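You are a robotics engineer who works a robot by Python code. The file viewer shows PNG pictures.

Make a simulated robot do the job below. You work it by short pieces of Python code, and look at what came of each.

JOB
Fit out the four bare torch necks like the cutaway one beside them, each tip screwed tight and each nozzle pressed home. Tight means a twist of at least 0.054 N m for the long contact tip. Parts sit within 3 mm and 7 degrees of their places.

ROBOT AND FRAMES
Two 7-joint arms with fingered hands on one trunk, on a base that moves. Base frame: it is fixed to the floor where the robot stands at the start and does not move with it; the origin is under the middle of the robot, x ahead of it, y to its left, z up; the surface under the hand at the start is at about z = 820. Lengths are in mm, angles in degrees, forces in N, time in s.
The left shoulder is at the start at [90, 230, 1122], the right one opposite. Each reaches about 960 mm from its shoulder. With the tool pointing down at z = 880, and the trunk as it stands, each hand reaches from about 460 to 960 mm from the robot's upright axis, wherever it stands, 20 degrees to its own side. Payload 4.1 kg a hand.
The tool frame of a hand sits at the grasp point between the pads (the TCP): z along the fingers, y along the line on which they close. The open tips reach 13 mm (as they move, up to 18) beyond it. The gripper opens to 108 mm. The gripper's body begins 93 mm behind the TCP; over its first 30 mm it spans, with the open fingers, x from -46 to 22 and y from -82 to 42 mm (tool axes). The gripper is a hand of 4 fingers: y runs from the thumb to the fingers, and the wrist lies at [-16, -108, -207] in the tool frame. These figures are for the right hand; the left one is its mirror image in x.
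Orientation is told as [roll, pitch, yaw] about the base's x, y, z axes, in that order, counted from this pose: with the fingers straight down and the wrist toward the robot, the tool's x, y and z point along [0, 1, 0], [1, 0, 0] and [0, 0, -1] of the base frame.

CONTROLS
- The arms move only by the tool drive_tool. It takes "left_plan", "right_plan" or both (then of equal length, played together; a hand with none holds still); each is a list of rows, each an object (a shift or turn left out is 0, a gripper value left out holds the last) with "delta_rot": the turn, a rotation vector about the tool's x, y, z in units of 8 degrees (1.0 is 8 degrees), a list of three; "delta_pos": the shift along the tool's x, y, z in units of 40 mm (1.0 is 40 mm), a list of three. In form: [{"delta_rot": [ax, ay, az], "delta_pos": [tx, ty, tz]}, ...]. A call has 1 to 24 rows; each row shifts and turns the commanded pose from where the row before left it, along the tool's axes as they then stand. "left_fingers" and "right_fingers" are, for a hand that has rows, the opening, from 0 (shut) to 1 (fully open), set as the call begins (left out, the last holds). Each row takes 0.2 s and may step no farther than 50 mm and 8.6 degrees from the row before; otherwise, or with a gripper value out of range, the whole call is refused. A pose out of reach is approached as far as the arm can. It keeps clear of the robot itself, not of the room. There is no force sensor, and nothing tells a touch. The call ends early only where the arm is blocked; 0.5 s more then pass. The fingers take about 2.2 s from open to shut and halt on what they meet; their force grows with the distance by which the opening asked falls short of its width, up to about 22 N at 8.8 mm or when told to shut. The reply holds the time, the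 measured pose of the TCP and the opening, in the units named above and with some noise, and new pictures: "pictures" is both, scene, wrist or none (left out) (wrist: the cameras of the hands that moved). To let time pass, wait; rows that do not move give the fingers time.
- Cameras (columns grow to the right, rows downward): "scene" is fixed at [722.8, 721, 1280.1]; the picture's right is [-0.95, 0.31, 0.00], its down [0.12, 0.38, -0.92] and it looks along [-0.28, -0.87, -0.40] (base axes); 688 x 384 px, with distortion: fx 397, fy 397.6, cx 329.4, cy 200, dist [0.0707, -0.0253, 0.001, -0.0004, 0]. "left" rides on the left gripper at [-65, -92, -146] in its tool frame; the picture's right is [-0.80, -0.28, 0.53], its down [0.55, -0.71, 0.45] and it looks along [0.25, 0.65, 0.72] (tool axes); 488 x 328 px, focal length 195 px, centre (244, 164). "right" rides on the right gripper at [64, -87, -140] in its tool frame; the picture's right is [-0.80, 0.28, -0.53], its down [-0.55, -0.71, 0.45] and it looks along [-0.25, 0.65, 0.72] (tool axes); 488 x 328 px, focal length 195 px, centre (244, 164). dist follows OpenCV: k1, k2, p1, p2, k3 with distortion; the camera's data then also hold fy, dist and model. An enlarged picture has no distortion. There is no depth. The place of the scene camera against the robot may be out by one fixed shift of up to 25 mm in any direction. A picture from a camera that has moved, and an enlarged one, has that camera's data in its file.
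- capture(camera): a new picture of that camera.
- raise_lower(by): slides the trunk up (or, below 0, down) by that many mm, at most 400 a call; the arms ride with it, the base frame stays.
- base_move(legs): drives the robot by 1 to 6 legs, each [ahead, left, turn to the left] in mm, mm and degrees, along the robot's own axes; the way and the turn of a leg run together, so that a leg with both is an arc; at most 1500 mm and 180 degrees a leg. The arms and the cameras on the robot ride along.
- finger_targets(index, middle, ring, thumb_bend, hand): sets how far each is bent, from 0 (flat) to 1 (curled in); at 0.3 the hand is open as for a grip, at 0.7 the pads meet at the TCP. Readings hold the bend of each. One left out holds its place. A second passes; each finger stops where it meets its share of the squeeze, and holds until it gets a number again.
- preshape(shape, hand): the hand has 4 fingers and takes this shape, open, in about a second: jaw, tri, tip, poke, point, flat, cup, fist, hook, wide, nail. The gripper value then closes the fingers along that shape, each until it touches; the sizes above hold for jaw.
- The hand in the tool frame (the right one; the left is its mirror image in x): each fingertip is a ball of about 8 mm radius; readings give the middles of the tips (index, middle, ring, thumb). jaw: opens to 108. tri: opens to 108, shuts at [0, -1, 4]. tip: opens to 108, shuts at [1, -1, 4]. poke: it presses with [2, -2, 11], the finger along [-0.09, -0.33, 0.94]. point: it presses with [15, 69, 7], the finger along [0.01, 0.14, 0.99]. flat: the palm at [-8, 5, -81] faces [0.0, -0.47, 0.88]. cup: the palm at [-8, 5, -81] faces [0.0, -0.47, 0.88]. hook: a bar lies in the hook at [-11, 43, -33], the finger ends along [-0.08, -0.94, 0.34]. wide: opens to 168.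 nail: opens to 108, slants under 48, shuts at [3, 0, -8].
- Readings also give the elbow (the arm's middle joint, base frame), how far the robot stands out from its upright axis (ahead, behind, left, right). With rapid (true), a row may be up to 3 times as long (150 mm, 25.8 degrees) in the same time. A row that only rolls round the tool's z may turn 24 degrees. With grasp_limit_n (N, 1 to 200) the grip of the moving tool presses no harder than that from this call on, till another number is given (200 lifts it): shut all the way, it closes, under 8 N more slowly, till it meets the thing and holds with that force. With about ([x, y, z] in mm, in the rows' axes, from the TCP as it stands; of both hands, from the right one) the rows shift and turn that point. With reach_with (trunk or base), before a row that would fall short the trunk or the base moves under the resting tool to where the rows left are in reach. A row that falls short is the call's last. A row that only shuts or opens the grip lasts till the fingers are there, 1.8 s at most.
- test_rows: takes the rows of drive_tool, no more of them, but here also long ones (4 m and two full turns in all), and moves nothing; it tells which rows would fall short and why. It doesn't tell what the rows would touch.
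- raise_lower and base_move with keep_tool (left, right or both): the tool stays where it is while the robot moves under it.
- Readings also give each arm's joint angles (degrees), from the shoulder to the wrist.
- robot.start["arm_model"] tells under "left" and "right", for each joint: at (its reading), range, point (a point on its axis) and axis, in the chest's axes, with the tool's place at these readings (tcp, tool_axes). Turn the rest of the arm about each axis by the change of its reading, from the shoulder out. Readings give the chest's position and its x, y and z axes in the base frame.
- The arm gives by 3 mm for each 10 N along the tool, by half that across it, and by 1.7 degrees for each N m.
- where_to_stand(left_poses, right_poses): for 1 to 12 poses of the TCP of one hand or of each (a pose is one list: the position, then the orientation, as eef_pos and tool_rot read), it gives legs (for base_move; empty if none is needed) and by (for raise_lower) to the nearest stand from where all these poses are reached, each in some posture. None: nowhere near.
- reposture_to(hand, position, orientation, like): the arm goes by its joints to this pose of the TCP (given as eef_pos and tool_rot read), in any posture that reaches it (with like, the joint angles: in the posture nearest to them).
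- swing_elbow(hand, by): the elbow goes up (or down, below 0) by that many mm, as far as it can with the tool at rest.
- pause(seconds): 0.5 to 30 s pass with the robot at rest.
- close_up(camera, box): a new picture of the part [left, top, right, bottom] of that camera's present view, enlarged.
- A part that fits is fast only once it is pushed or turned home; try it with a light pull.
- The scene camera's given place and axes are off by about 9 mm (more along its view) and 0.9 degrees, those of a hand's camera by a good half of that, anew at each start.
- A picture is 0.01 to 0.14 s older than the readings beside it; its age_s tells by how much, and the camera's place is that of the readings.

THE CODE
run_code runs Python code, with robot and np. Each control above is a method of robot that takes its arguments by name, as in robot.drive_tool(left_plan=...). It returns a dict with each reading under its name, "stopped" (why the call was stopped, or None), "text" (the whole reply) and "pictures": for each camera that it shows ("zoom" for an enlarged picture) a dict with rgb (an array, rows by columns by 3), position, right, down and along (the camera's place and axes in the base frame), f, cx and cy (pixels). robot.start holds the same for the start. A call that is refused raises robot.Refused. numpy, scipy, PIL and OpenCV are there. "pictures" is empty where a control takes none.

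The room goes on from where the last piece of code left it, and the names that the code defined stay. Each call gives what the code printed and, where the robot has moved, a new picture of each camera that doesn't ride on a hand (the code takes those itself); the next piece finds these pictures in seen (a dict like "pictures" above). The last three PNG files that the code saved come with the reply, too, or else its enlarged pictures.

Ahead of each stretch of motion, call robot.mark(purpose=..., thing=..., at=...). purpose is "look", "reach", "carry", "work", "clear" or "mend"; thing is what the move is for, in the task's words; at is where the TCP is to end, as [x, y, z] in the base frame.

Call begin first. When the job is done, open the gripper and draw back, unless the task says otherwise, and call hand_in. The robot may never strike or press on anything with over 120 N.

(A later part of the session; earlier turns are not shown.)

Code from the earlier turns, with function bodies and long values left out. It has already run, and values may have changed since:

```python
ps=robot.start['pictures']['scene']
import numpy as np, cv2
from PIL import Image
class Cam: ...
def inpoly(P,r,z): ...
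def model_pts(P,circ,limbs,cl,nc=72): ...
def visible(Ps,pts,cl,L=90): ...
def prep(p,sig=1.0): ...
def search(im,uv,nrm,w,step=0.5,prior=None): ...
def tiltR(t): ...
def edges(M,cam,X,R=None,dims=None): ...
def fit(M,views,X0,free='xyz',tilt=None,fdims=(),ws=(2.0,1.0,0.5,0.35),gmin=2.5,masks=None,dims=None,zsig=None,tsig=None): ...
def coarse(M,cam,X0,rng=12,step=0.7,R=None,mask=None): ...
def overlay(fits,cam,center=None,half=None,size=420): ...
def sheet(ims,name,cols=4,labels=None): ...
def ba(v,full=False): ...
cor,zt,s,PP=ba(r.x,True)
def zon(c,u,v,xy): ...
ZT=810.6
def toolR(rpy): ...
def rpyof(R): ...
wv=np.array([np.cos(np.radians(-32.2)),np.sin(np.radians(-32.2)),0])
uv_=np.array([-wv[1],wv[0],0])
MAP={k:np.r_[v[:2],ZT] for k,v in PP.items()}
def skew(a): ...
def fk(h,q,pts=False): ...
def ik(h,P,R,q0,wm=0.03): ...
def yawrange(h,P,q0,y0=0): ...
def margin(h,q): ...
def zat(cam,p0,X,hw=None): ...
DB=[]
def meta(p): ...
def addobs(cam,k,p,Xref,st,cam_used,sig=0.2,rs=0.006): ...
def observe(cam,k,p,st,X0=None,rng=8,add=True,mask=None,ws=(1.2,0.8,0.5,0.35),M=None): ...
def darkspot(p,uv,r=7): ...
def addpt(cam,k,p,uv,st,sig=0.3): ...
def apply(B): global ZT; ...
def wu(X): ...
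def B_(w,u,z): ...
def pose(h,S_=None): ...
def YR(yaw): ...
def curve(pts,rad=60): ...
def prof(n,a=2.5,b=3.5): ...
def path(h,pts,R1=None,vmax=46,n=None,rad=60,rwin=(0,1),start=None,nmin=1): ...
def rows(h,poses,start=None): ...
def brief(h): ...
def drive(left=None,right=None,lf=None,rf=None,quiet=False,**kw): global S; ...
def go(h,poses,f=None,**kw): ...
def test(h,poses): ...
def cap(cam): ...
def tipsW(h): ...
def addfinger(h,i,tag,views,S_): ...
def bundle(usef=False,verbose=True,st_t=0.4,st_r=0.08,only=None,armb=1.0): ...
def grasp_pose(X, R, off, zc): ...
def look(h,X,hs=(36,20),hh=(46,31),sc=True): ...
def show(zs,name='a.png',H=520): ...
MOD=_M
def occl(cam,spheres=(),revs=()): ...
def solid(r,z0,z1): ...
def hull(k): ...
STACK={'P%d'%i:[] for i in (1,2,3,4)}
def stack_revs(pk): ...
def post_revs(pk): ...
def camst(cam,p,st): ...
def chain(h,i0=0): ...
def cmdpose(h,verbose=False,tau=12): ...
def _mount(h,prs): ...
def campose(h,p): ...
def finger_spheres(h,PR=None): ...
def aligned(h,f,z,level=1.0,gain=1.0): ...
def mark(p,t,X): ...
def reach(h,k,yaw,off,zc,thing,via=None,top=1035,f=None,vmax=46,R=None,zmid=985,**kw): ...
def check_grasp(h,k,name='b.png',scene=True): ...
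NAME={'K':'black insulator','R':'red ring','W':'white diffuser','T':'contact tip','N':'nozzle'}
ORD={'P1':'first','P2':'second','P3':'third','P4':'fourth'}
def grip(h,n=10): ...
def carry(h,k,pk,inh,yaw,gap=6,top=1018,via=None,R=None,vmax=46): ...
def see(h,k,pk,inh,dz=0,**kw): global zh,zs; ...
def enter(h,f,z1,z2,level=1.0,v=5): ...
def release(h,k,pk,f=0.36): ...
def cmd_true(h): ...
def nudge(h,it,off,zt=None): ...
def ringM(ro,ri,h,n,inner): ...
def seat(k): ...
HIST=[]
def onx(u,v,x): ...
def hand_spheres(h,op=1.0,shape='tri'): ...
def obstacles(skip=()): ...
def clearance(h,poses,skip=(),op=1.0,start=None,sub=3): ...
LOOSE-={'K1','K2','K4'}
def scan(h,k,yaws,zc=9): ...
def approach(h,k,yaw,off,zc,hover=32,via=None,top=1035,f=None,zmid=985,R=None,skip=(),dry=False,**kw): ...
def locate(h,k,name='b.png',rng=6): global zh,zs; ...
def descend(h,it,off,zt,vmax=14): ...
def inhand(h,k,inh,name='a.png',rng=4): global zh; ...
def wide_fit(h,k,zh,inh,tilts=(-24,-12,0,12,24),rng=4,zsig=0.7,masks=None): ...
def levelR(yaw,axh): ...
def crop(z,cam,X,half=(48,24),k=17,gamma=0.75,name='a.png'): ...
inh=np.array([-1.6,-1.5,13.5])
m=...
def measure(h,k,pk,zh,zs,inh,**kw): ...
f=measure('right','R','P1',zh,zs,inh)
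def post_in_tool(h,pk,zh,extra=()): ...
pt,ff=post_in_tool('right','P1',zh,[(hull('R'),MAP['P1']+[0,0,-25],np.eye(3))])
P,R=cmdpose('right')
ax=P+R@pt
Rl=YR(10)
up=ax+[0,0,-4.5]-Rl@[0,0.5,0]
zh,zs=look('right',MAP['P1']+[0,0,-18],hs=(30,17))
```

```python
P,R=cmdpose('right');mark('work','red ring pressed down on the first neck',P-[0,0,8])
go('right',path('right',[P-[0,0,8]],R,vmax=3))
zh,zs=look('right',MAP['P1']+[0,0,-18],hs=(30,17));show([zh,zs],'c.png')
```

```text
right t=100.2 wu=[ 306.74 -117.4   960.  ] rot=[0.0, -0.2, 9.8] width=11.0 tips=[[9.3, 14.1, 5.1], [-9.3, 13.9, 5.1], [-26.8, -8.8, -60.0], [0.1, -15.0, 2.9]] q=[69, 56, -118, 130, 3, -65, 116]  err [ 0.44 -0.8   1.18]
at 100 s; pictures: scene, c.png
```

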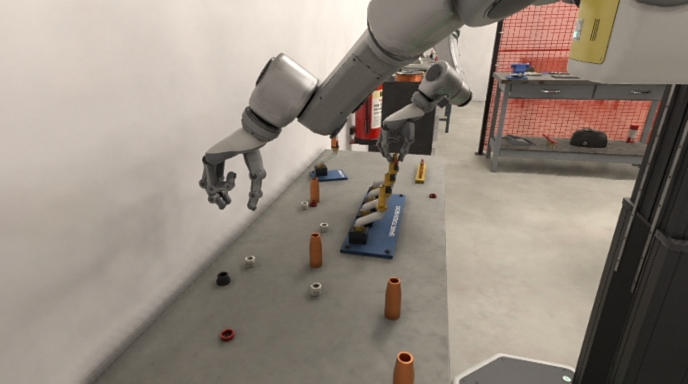

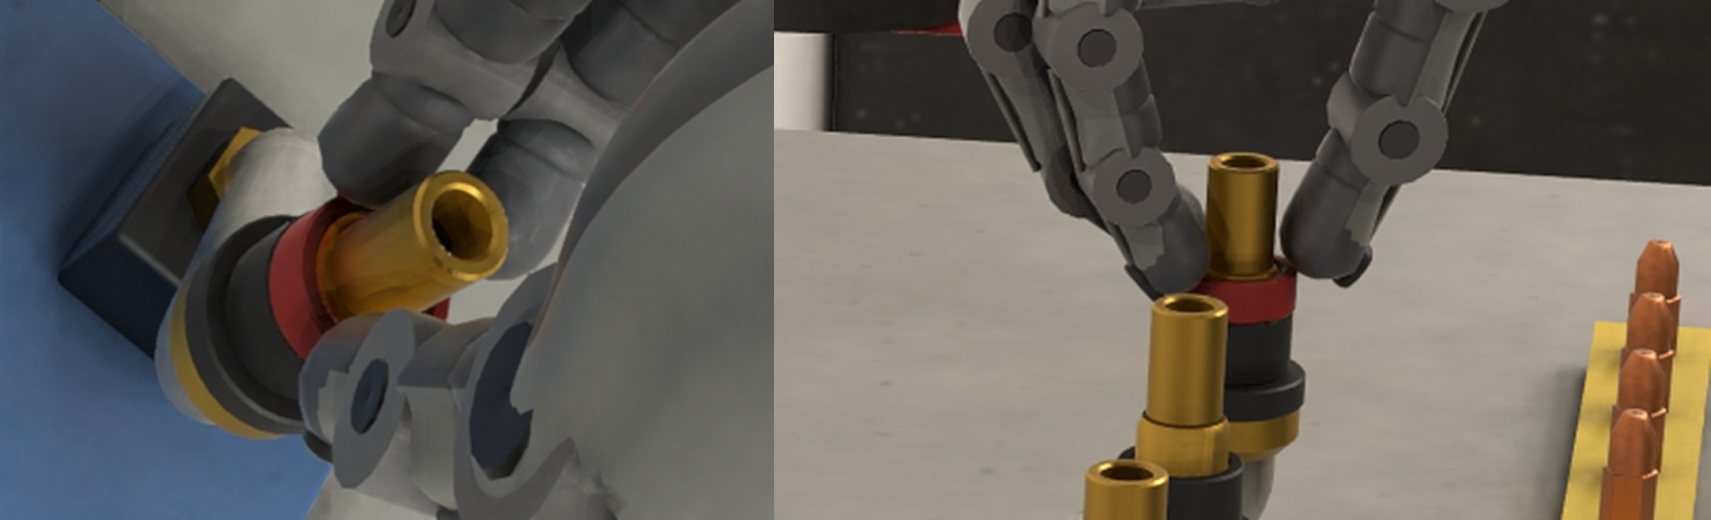

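```python
def stack_check(pk,name='c.png'):
    z=zat('scene',ps,MAP[pk]+[0,0,-15],hw=(36,20) if 'N' not in STACK[pk] else (50,28));c=Cam(z,cor['scene']);fs=[]
    near=[r for q in STACK if int(q[1])>int(pk[1]) for r in post_revs(q)]
    for k in STACK[pk]:
        if 'N' in STACK[pk] and k not in 'NK': continue
        oth=[(hull(j),MAP[pk]+[0,0,seat(j)],np.eye(3)) for j in STACK[pk] if j!=k and seat(j)>seat(k)]+([] if k in 'NT' else [(solid(8.2 if k!='W' else 6.6,-46,-20 if k!='W' else 0),MAP[pk],np.eye(3)),(solid(6.6,-20,0),MAP[pk],np.eye(3))])
        X0=MAP[pk]+0.13*wv+[0,0,seat(k)];m=occl(c,(),near+oth)
        try:
            ff=fit(MOD[k],[c],X0,free='z',ws=(1.5,0.9,0.5,0.35),masks=[m]);fs.append(ff);print(pk,k,'z',round(ff['X'][2]-MAP[pk][2],2),'rms',round(ff['rms'],2),ff['n'])
        except Exception as e: print(k,e)
    raw=overlay([dict(fs[0],X=fs[0]['X']+[500,0,0])],c,center=MAP[pk]+[0,0,-12],half=48,size=600)
    c2,A,raw=crop(z,'scene',MAP[pk]+[0,0,-12],half=(48,48),k=6.25,gamma=0.85,name=None)
    sheet([raw,overlay(fs,c,center=MAP[pk]+[0,0,-12],half=48,size=600)],name)
release('right','R','P1',f=0.27)
if approach('right','R4',10,(0.3,-1),ZT+8.5,hover=25,skip=('P1',),top=1025,zmid=960): it=locate('right','R4')
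stack_check('P1')
```

```text
right t=101.3 wu=[ 306.42 -117.84  959.  ] rot=[0.0, -0.2, 9.8] width=28.3 tips=[[9.0, 21.7, 3.3], [-9.6, 22.7, 5.1], [-26.8, -8.8, -60.0], [-0.8, -22.6, 2.9]] q=[69, 56, -118, 130, 3, -65, 116]  err [ 0.1  -1.16  0.09]
clear [('P1n', (35.5, 0)), ('R3', (45.3, 12)), ('P2', (62.8, 0)), ('P2n', (73.6, 0))] every row is in reach 9
right t=103.7 wu=[ 194.56 -193.36  859.7 ] rot=[-0.1, 0.1, 9.8] width=28.3 tips=[[9.0, 21.7, 3.3], [-9.6, 22.7, 5.1], [-26.8, -8.8, -60.0], [-0.8, -22.6, 2.9]] q=[50, 61, -125, 124, -23, -64, 123]  err [ 1.29 -2.8   0.87]
part in tool [ 2.95 -1.15 38.9 ] on plane [ 3.41 -1.81 37.53] rms 0.06 [182] vs map [ 0.57 -0.   -1.38]
P1 K z -44.9 rms 0.22 [40]
P1 R z -26.92 rms 0.17 [112]
at 104 s; pictures: scene, b.png, c.png
```

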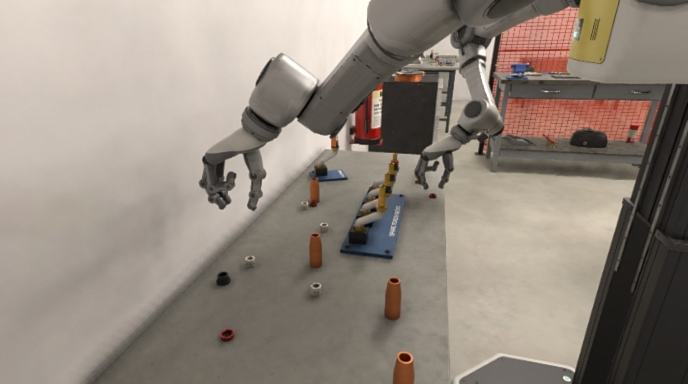

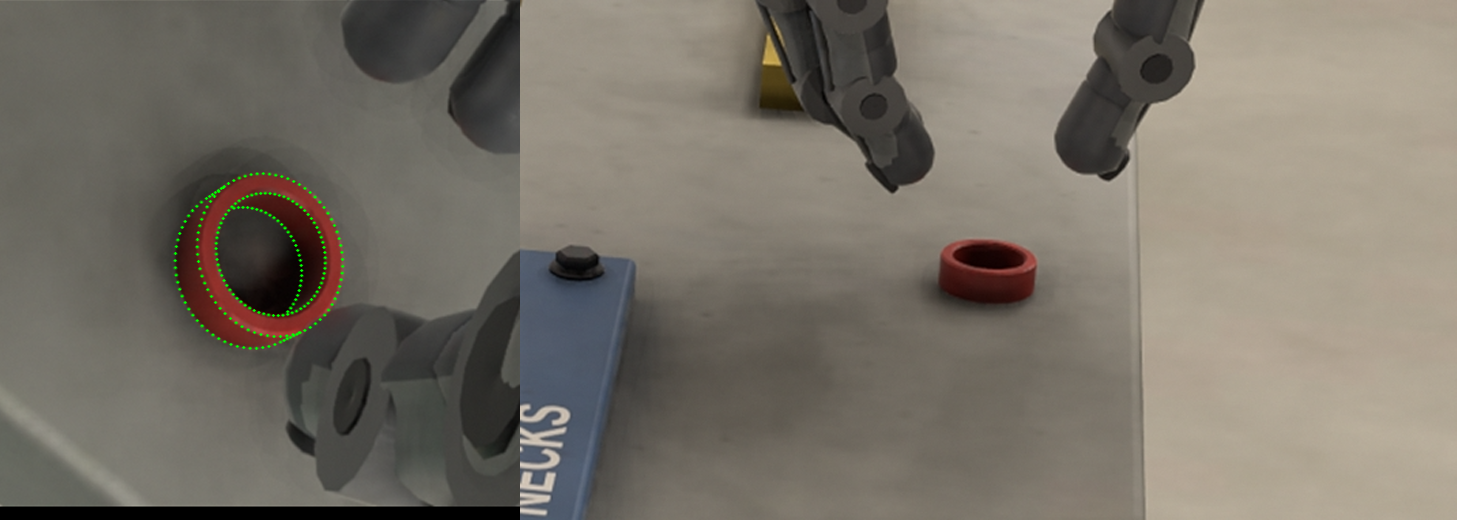

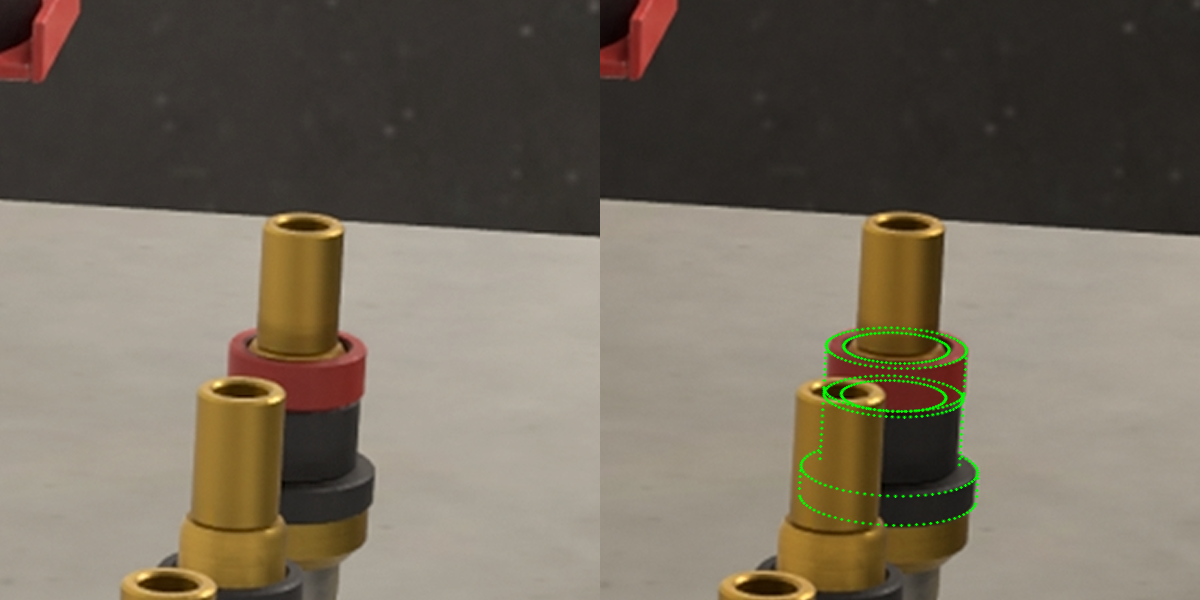

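```python
def seat(k): return {'K':-45.1,'R':-26.9,'W':-19.4,'T':0,'N':-40.0}[k]
LOOSE-={'R3'}
descend('right',it,(0.0,-1.5),12.3,vmax=10)
grip('right',1.5)
zh,zs=look('right',MAP['R4']+[0,0,6],hs=(30,17));f1,inh0,axh=wide_fit('right','R',zh,[0,-1.5,12.5],rng=3,zsig=1.0,tilts=(0,))
im0=crop(zs,'scene',MAP['R4']+[0,0,8],half=(30,14),k=20,name=None)[2]
P,R=cmdpose('right');mark('carry','red ring onto the second torch neck',MAP['P2']+[0,0,-14])
go('right',path('right',[P+[0,0,28]],R,vmax=9))
zh,zs=look('right',MAP['R4']+[0,0,32],hs=(30,17));f1,inh,axh=wide_fit('right','R',zh,inh0,rng=3,zsig=1.0,tilts=(-8,0,8))
im1=crop(zs,'scene',MAP['R4']+[0,0,35],half=(30,14),k=20,name=None)[2];Image.fromarray(np.vstack([im0,im1])).save('a.png')
```

```text
right t=105.1 wu=[ 192.92 -188.13  833.  ] rot=[-0.1, 0.1, 9.8] width=28.0 tips=[[9.0, 21.7, 3.3], [-8.7, 21.8, 3.6], [-26.8, -8.8, -60.0], [-0.8, -22.6, 2.9]] q=[48, 58, -124, 120, -24, -64, 124]  err [ 0.1  -0.54  0.11]
right t=105.8 wu=[ 192.53 -188.26  833.5 ] rot=[-0.1, 0.2, 9.8] width=13.5 tips=[[9.0, 14.8, 3.5], [-8.5, 13.6, 5.3], [-26.8, -8.8, -60.0], [-1.5, -17.2, 4.0]] q=[48, 58, -124, 120, -24, -63, 124]  err [-0.28 -0.61  0.58]
in hand [-1.81 -1.08 12.89] lean in tool x,y [-0.53 -0.18] tilt [ 0.46 -0.18] rms 0.07 [112] [222]
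right t=107.3 wu=[ 194.14 -189.49  861.4 ] rot=[-0.1, 0.1, 9.8] width=9.5 tips=[[9.4, 13.0, 3.8], [-9.0, 12.9, 5.0], [-27.9, -8.3, -61.7], [0.2, -17.0, 4.1]] q=[50, 60, -124, 125, -23, -65, 122]  err [ 1.37 -1.79  0.39]
in hand [-1.36 -0.2  16.39] lean in tool x,y [-6.96  0.74] tilt [ 6.55 -1.88] rms 0.08 [102] [220]
at 107 s; pictures: scene, a.png
```

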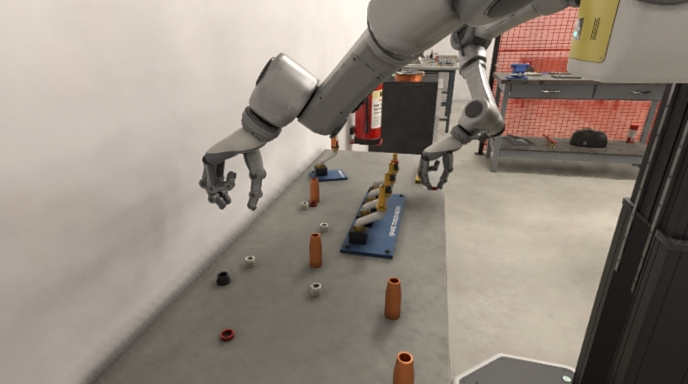

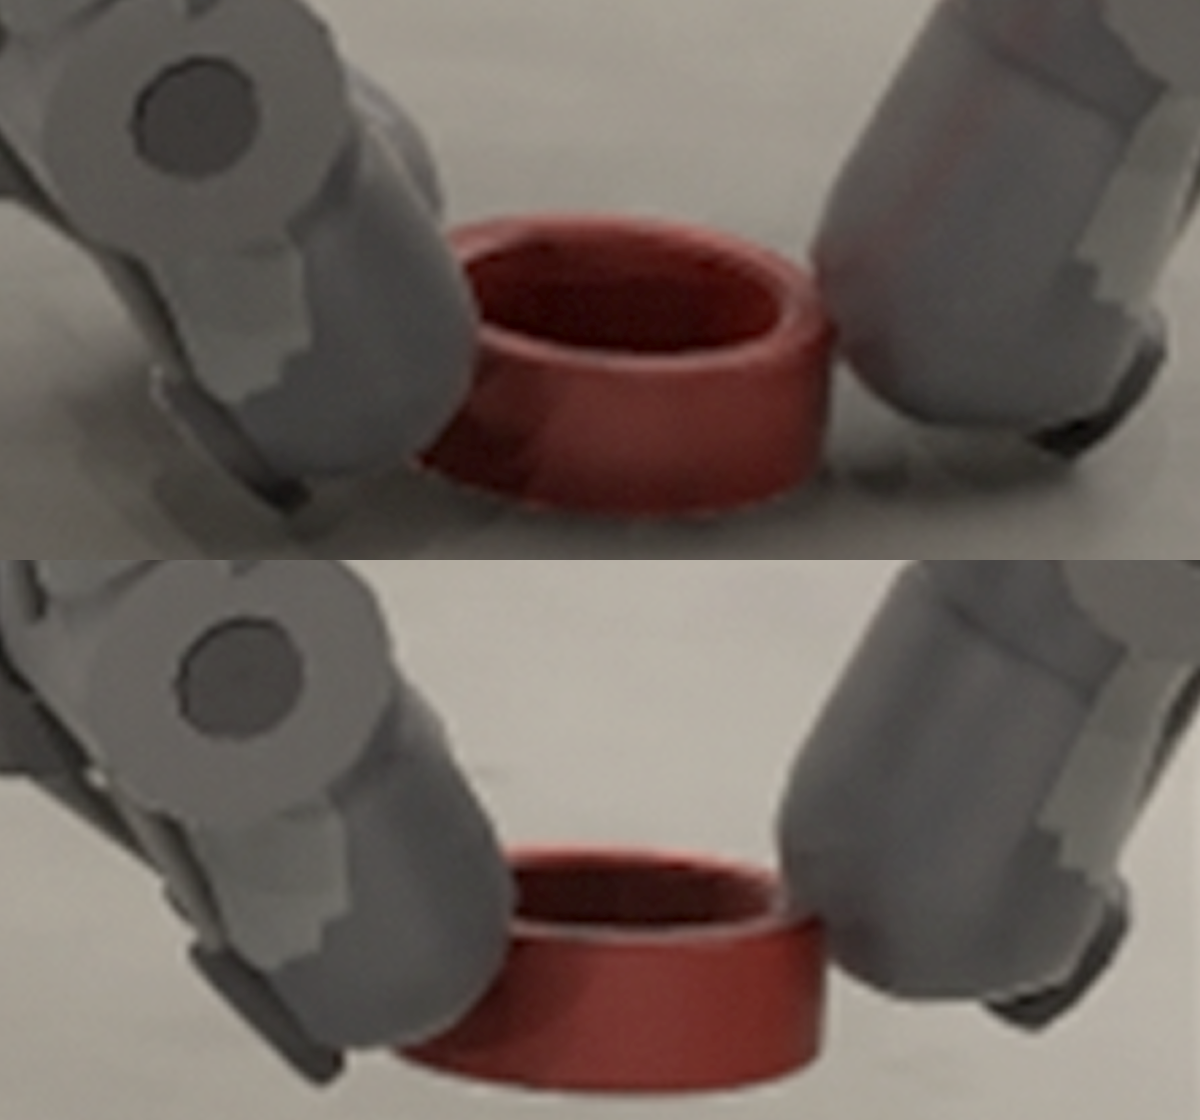

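```python
P,R=cmdpose('right');mark('mend','red ring that slid in the fingers',P-[0,0,25])
go('right',path('right',[P-[0,0,25]],R,vmax=9))
go('right',[cmdpose('right')],f=0.27)
it=locate('right','R4');DB.pop()
```

```text
right t=108.7 wu=[ 192.93 -186.83  836.3 ] rot=[-0.1, 0.1, 9.8] width=9.5 tips=[[9.4, 13.0, 3.8], [-9.0, 12.9, 5.0], [-27.9, -8.3, -61.7], [0.2, -17.0, 4.1]] q=[48, 58, -124, 120, -24, -64, 124]  err [0.1  0.95 0.24]
right t=110.2 wu=[ 193.07 -186.86  836.3 ] rot=[-0.1, 0.1, 9.8] width=29.9 tips=[[8.8, 22.0, 3.3], [-9.4, 21.7, 4.2], [-27.5, -7.9, -60.4], [-0.7, -23.2, 2.5]] q=[48, 58, -124, 120, -24, -64, 124]  err [0.25 0.8  0.2 ]
part in tool [-1.28 -1.23 15.8 ] on plane [-0.89 -1.75 14.84] rms 0.08 [177] vs map [-2.07  1.58 -0.96]
at 110 s; pictures: scene, b.png
```

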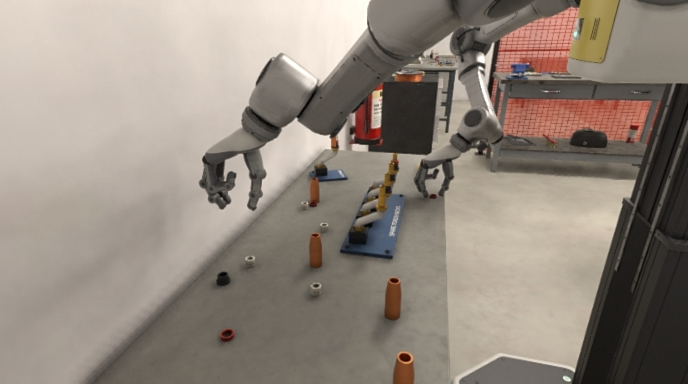

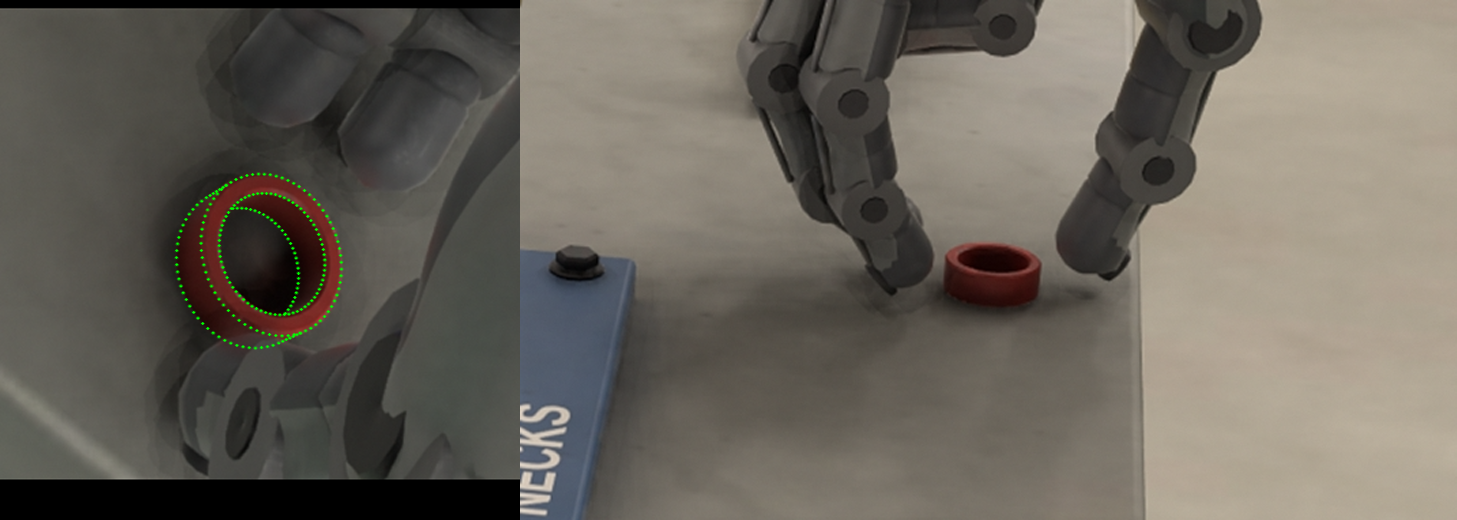

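```python
P,R=cmdpose('right');mark('reach','red ring',P-[0,0,3])
go('right',[(P+R@[it[0]+0.3,it[1]+1.0,it[2]-12.4],R)])
go('right',[cmdpose('right')],f=0.150,grasp_limit_n=1.5)
zh,zs=look('right',MAP['R4']+[0,0,6],hs=(30,17));f1,inh0,axh=wide_fit('right','R',zh,[0,-1.5,12.5],rng=3,zsig=1.0,tilts=(0,))
im0=crop(zs,'scene',MAP['R4']+[0,0,8],half=(30,14),k=20,name='a.png')[2];show([zh],'b.png')
```

```text
right t=110.7 wu=[ 193.52 -188.7   833.4 ] rot=[-0.1, 0.1, 9.8] width=30.0 tips=[[8.8, 22.0, 3.3], [-9.4, 21.7, 4.2], [-27.5, -7.9, -60.4], [-0.7, -23.2, 2.5]] q=[48, 58, -124, 120, -24, -64, 124]  err [ 0.99 -0.25  0.28]
right t=111.8 wu=[ 193.53 -188.34  833.6 ] rot=[-0.1, 0.0, 9.8] width=17.4 tips=[[8.9, 15.7, 4.9], [-9.8, 16.1, 4.5], [-26.8, -8.0, -61.7], [0.1, -18.3, 3.1]] q=[48, 58, -124, 120, -24, -64, 124]  err [0.91 0.14 0.45]
in hand [-0.24 -0.33 12.43] lean in tool x,y [-0.23  0.31] tilt [0.24 0.32] rms 0.06 [141] [222]
at 112 s; pictures: scene, a.png, b.png
```

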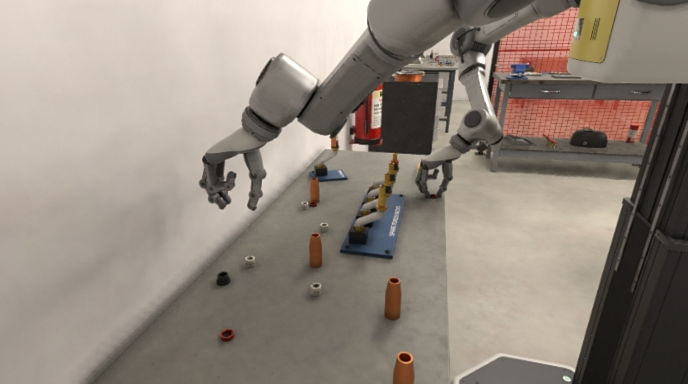

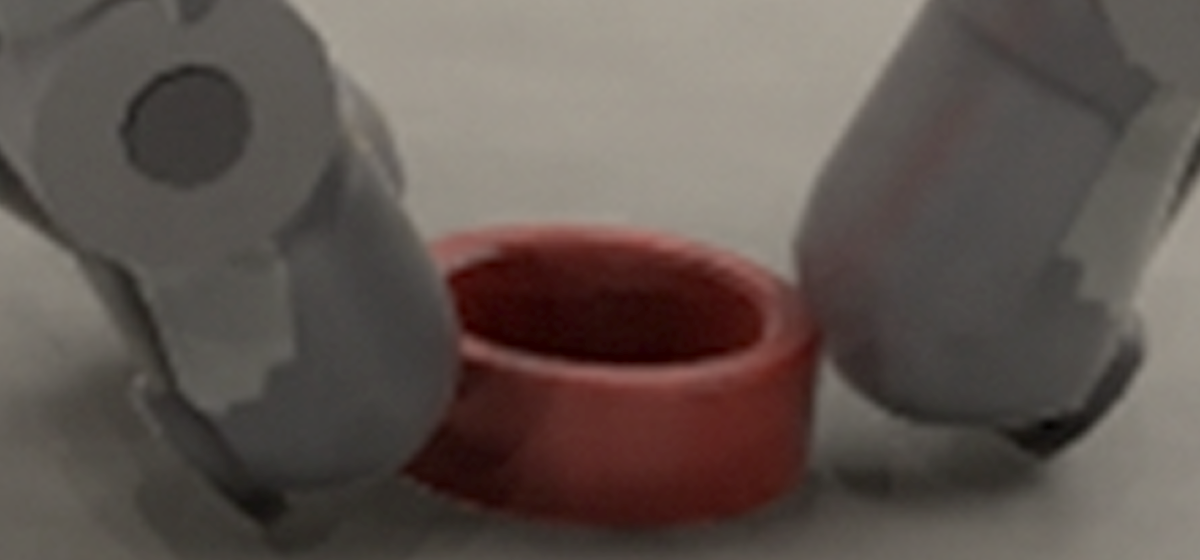

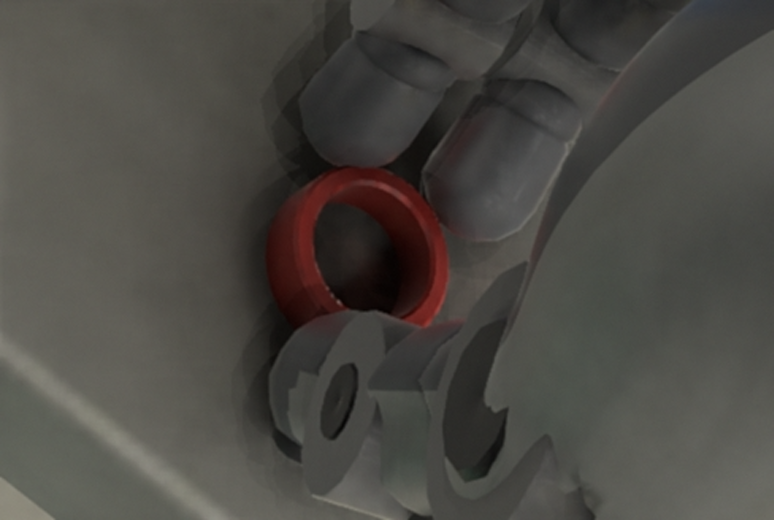

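```python
P,R=cmdpose('right');mark('carry','red ring onto the second torch neck',MAP['P2']+[0,0,-14])
go('right',path('right',[P+[0,0,20]],R,vmax=8))
zh,zs=look('right',MAP['R4']+[0,0,22],hs=(30,17));f1,inh,axh=wide_fit('right','R',zh,inh0,rng=3,zsig=1.0,tilts=(-8,0,8))
im1=crop(zs,'scene',MAP['R4']+[0,0,26],half=(30,20),k=20,name='a.png')[2]
```

```text
right t=113.2 wu=[ 193.08 -189.69  852.1 ] rot=[-0.1, 0.0, 9.8] width=15.4 tips=[[9.9, 15.1, 4.0], [-9.7, 15.2, 4.6], [-28.0, -8.3, -61.2], [-0.3, -17.8, 3.2]] q=[50, 60, -125, 123, -23, -65, 123]  err [ 0.38 -1.2  -1.09]
in hand [-0.57  0.5  14.35] lean in tool x,y [-1.15 -3.  ] tilt [-0.08 -3.13] rms 0.06 [123] [222]
at 113 s; pictures: scene, a.png
```

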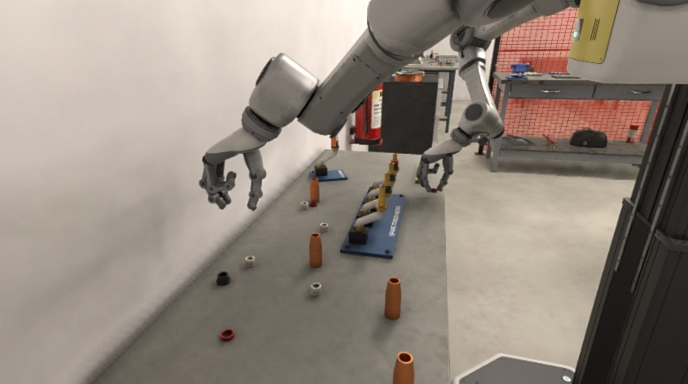

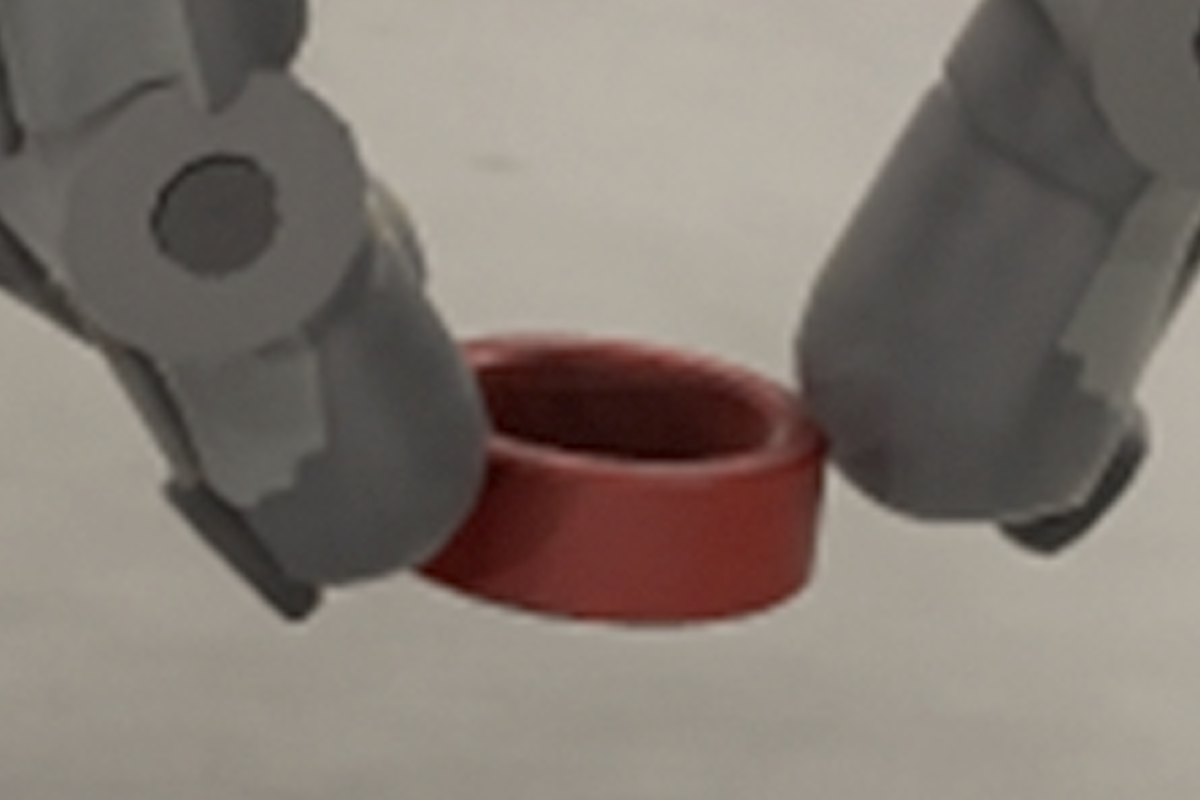

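```python
P,R=cmdpose('right');inh0=inh
go('right',path('right',[P+[0,0,35]+25*uv_+22*wv],R,vmax=16))
P,R=cmdpose('right');zh,zs=look('right',P-[0,0,10],hs=(30,17))
f1,inh,axh=wide_fit('right','R',zh,inh,rng=3,zsig=1.0,tilts=(-8,0,8))
c,A,im=crop(zs,'scene',P-[0,0,9],half=(30,14),k=20)
```

```text
right t=114.5 wu=[ 214.31 -163.91  885.2 ] rot=[-0.1, 0.1, 9.8] width=14.9 tips=[[9.9, 15.1, 4.0], [-9.7, 15.2, 4.6], [-28.0, -8.3, -61.2], [-0.9, -18.2, 4.1]] q=[54, 58, -124, 128, -17, -68, 120]  err [-0.41 -0.32 -2.91]
in hand [-0.59  0.41 14.45] lean in tool x,y [-1.5  -3.72] tilt [-0.08 -3.84] rms 0.06 [145] [222]
at 115 s; pictures: scene, a.png
```

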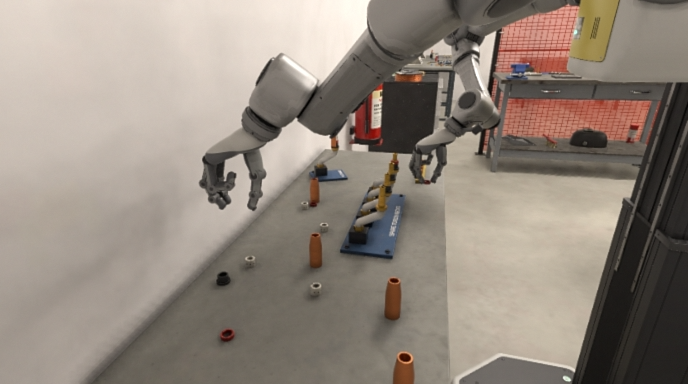

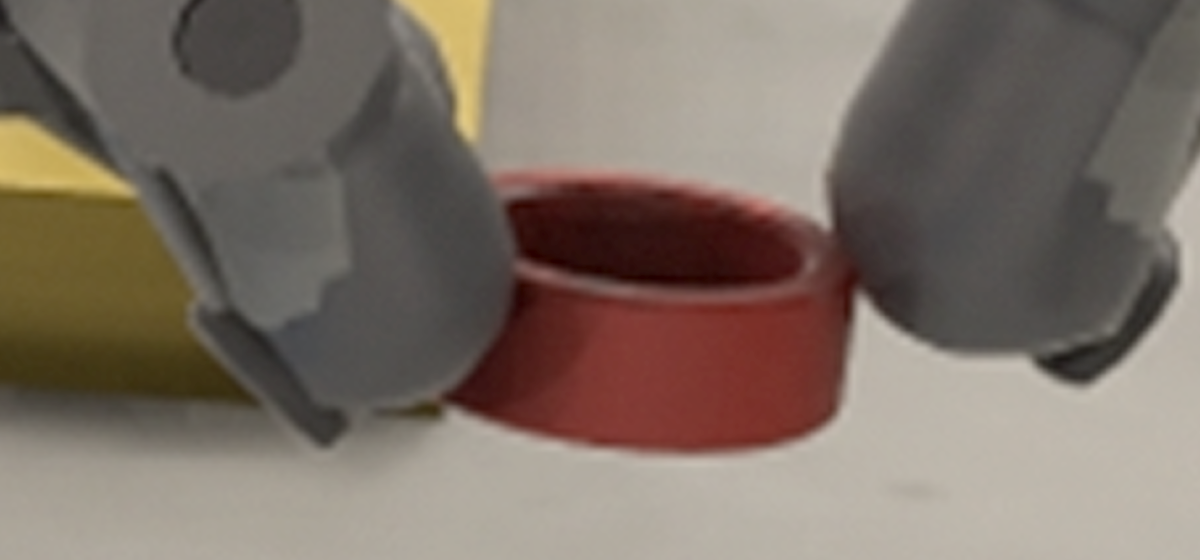

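```python
LOOSE-={'R4'}
def carry(h,k,pk,inh,yaw,gap=6,top=1018,via=None,R=None,vmax=46,n=None):
    P,R0_=cmdpose(h);Rg=YR(yaw) if R is None else R
    t=MAP[pk]+[0,0,gap]-Rg@inh
    pp=path(h,(via or [np.r_[P[:2],max(top,t[2]+20)]])+[t+[0,0,20],t],Rg,rad=60,rwin=(0.1,0.8),vmax=vmax)
    cl=clearance(h,pp,op=0.1,start=(P,R0_));tt=test(h,pp).split('\n')[0];print('clear',cl,tt,len(pp))
    if cl[0][1][0]<2 or 'every row' not in tt: raise RuntimeError('not run')
    mark('carry','%s onto the %s torch neck'%(NAME[k],ORD[pk]),t+[0,0,seat(k)-gap]);go(h,pp)
inh=np.array([-0.4,0.0,13.7])
carry('right','R','P2',inh,10,R=levelR(10,axh),gap=6,vmax=24,via=[B_(228,-120,1008)])
f=see('right','R','P2',inh)
```

```text
clear [('P2', (8.3, 0)), ('P1', (27.2, 19)), ('P1n', (44.6, 19)), ('P2n', (59.1, 0))] every row is in reach 13
right t=118.2 wu=[307.1  -22.64 992.2 ] rot=[-1.3, 3.8, 10.0] width=14.8 tips=[[9.9, 15.1, 4.0], [-9.7, 15.2, 4.6], [-28.0, -8.3, -61.2], [-0.9, -18.2, 4.1]] q=[75, 43, -111, 130, 21, -75, 114]  err [0.51 1.48 0.73]
 neck in hand cam [(array([0.02, 1.17]), 55, 0.12), (array([-0.07,  0.94]), 149, 0.1)]
 part-post (w,u,z) [-0.24  2.19  7.75] lean [ 0.49 -0.22] hand [ 0.48 -0.22] scene [ 0.7 -2.3] rms 0.07 0.14 [138] [91] 
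 in hand [-0.59  0.33 14.21] gap [0.05 0.05] scene post [0.12 0.08 0.02] single [0.06 2.03 7.26]
at 118 s; pictures: scene, b.png
```

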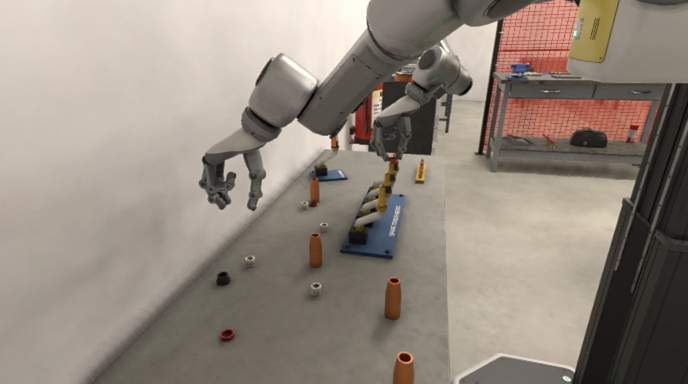

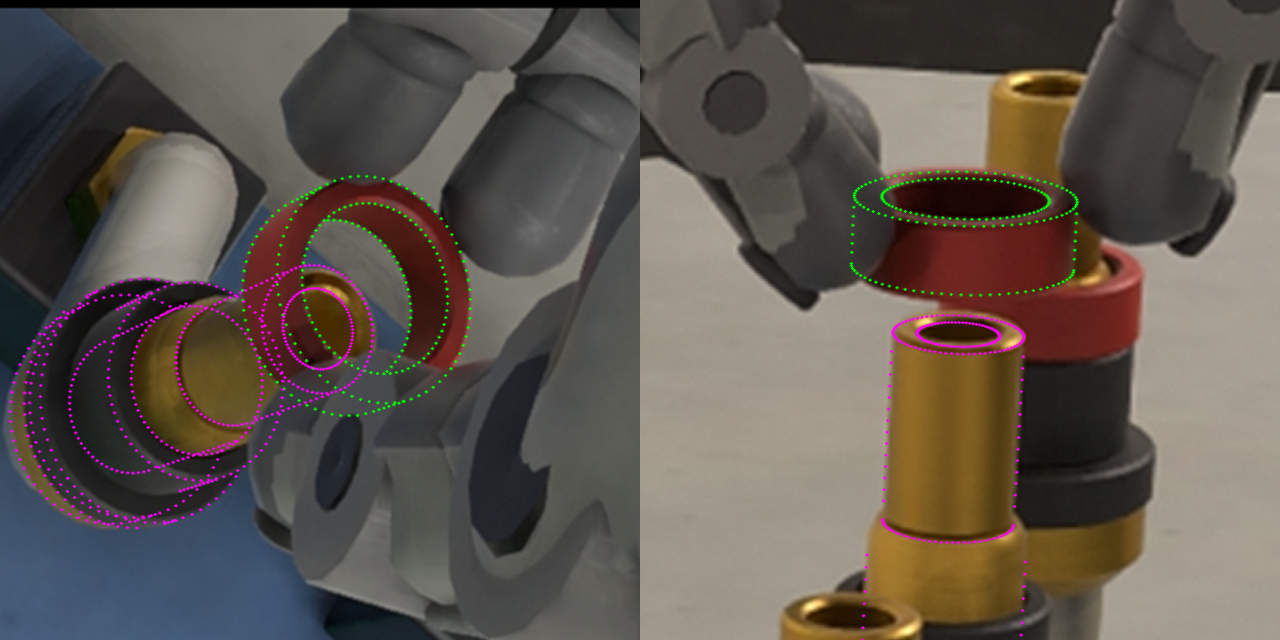

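```python
enter('right',f,3,-16,v=6,level=0.0)
f=see('right','R','P2',f['inh'],dz=-12,rng=2,inside=True)
```

```text
right t=119.9 wu=[306.63 -26.59 967.6 ] rot=[-1.3, 3.8, 10.0] width=14.8 tips=[[9.9, 15.1, 4.0], [-9.7, 15.2, 4.6], [-28.0, -8.3, -61.2], [-0.9, -18.2, 4.1]] q=[72, 42, -112, 128, 18, -74, 114]  err [-0.23 -0.39 -0.21]
 neck in hand cam [(array([-0.14, -0.73]), 178, 0.06), (array([ 0.77, -0.77]), 70, 0.12)]
 part-post (w,u,z) [ -1.29  -1.35 -16.97] lean [ 2.14 -0.54] hand [ 0.56 -0.69] scene [ 3.26 -1.14] rms 0.09 0.18 [74] [71] 
 in hand [-0.3   0.03 13.66] gap [0.22 0.22] scene post [0.07 0.05 0.39] single [ -1.41  -1.35 -17.12]
at 120 s; pictures: scene, b.png
```

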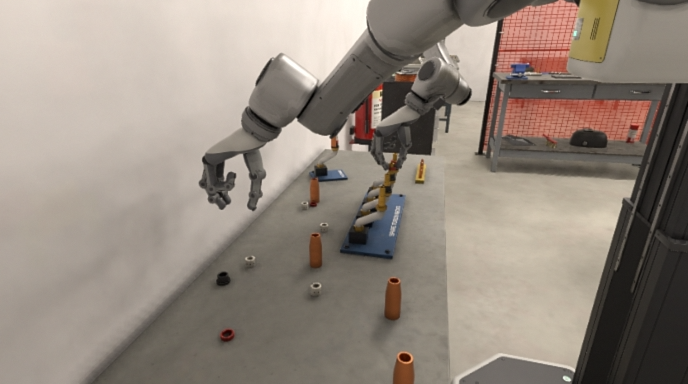

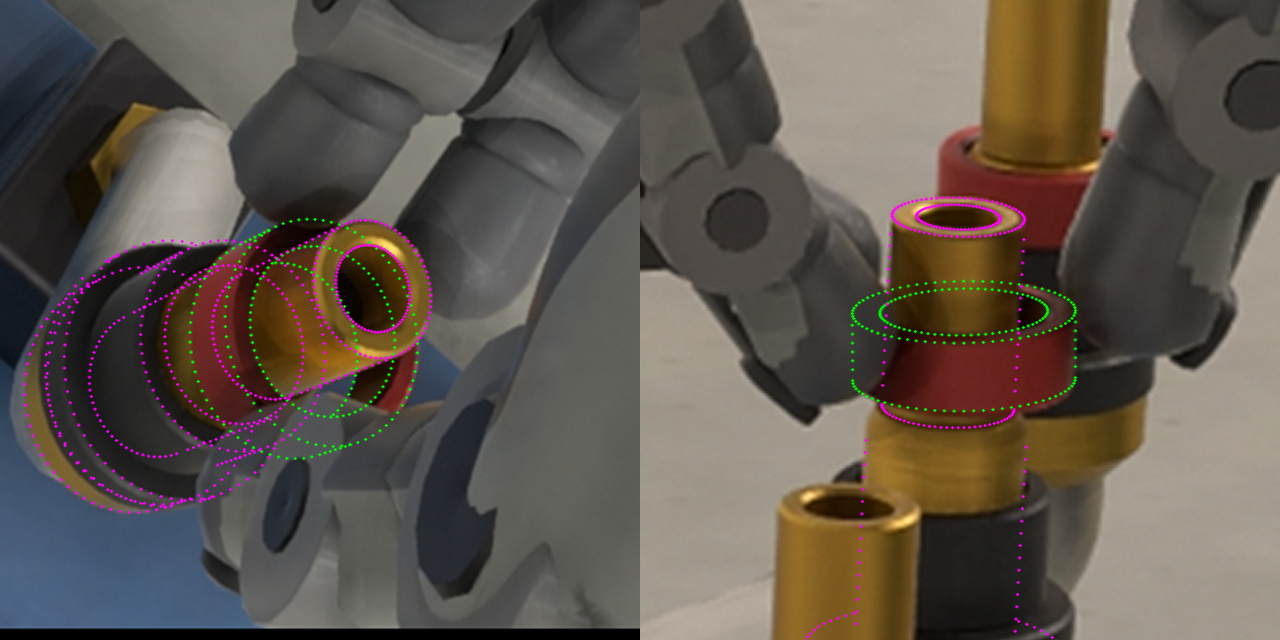

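```python
t,Rt=aligned('right',f,-18.3,level=0,gain=0.8)
go('right',path('right',[t],Rt,n=2))
f=see('right','R','P2',f['inh'],dz=-14,rng=2,inside=True)
```

```text
right t=120.5 wu=[306.65 -26.82 966.1 ] rot=[-1.3, 3.8, 10.0] width=14.8 tips=[[9.9, 15.1, 4.0], [-9.7, 15.2, 4.6], [-28.0, -8.3, -61.2], [-0.9, -18.2, 4.1]] q=[72, 42, -112, 128, 18, -74, 114]  err [-1.23 -1.63 -0.37]
 neck in hand cam [(array([ 0.71, -0.53]), 168, 0.1), (array([ 1.42, -0.41]), 67, 0.11)]
 part-post (w,u,z) [  0.47  -0.35 -17.93] lean [ 0.98 -1.14] hand [ 0.4 -1.2] scene [ 1.31 -0.49] rms 0.09 0.14 [59] [69] 
 in hand [-0.87  0.98 15.39] gap [0.13 0.13] scene post [0.09 0.06 0.39] single [  0.61  -0.47 -18.38]
at 121 s; pictures: scene, b.png
```

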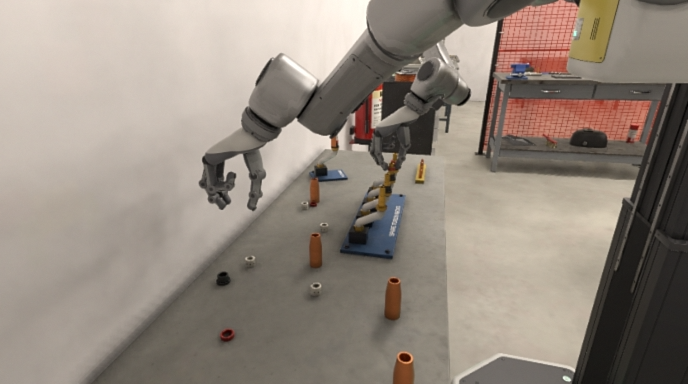

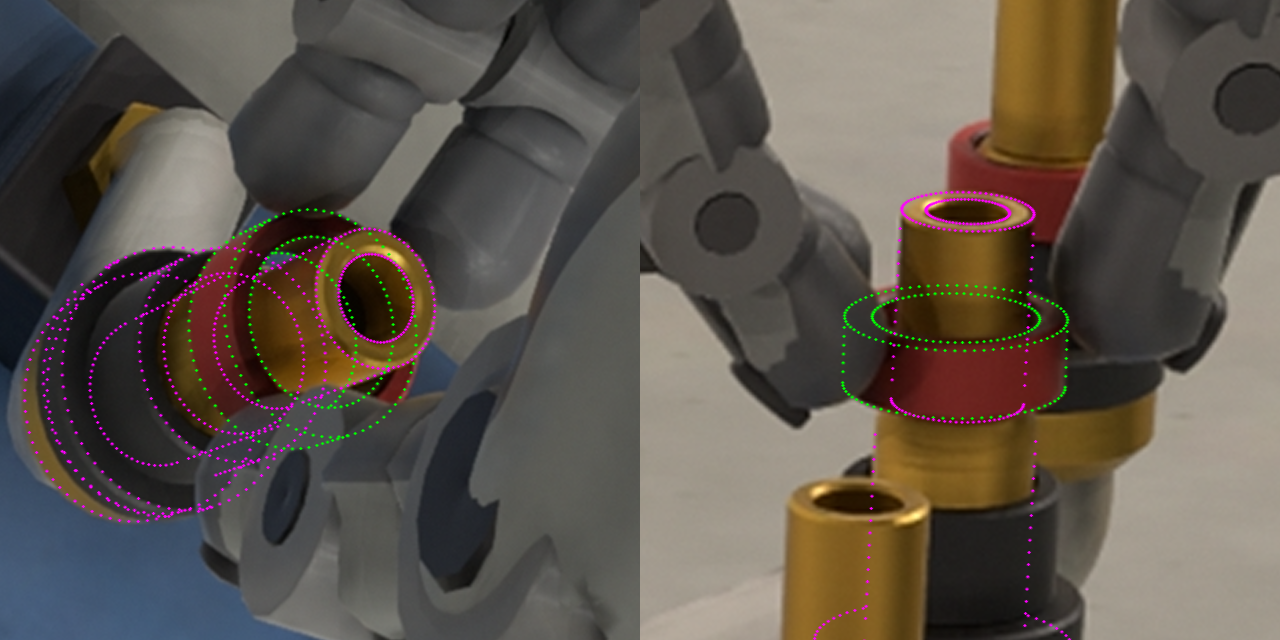

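```python
t,Rt=aligned('right',f,-26.3,level=0,gain=0.5)
go('right',path('right',[t],Rt,vmax=3))
zh,zs=look('right',MAP['P2']+[0,0,-20],hs=(30,17));show([zh,zs])
```

```text
right t=121.8 wu=[306.83 -24.46 957.  ] rot=[-1.3, 3.8, 10.0] width=14.1 tips=[[9.6, 14.0, 4.6], [-9.7, 15.2, 4.6], [-28.0, -8.3, -61.2], [-0.2, -17.3, 3.5]] q=[72, 41, -113, 126, 18, -73, 115]  err [-0.79  0.67 -1.08]
at 122 s; pictures: scene, a.png
```

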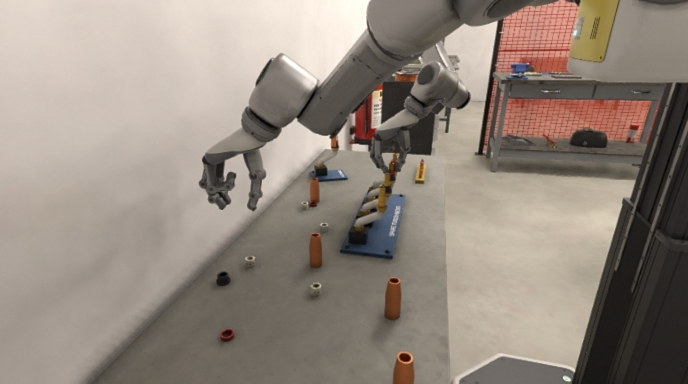

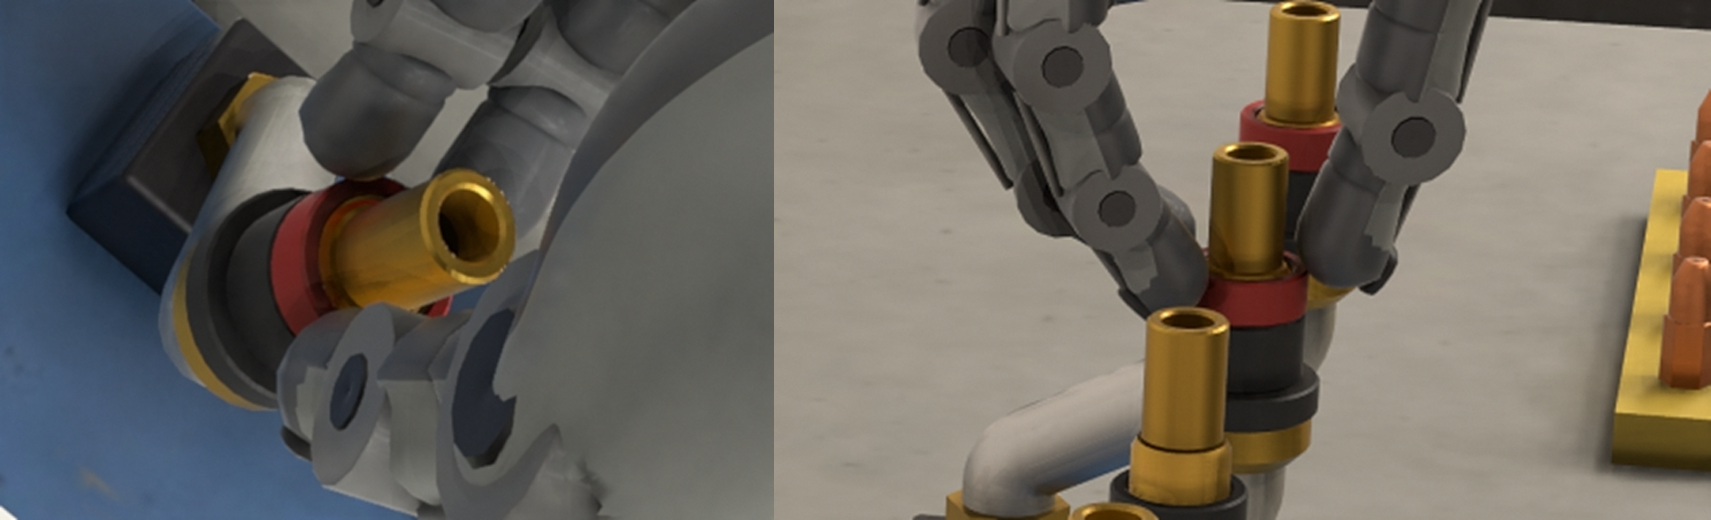

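```python
release('right','R','P2',f=0.30)
scan('right','W1',(-25,-15,-5,5,15),10.5)
approach('right','W1',0,(0.0,-1.5),ZT+10.5,hover=28,skip=('P2',),top=1030,dry=True)
```

```text
right t=123.2 wu=[306.91 -24.41 956.9 ] rot=[-1.3, 3.8, 10.0] width=29.6 tips=[[9.5, 24.9, 5.1], [-9.0, 23.2, 3.7], [-27.3, -8.2, -60.1], [-1.8, -24.8, 3.9]] q=[72, 41, -113, 126, 18, -73, 115]  err [-0.63  0.68 -1.1 ]
W1 -25 [('N1', (6.1, 30)), ('R1', (18.5, 34)), ('wall', (52.9, 19)), ('P2n', (90.4, 41))]
W1 -15 [('N1', (7.7, 31)), ('R1', (14.6, 34)), ('wall', (48.0, 19)), ('P2n', (87.1, 41))]
W1 -5 [('N1', (8.7, 33)), ('R1', (10.6, 34)), ('wall', (44.6, 19)), ('P2n', (85.4, 41))]
W1 5 [('R1', (6.4, 34)), ('N1', (8.7, 33)), ('wall', (42.9, 19)), ('P2n', (85.4, 41))]
W1 15 [('R1', (2.1, 34)), ('N1', (10.2, 33)), ('wall', (42.8, 19)), ('P2n', (87.1, 41))]
clear [('N1', (8.4, 33)), ('R1', (8.7, 34)), ('P2n', (33.5, 0)), ('wall', (44.1, 19))] every row is in reach 12
NOT RUN
at 123 s; pictures: scene
```

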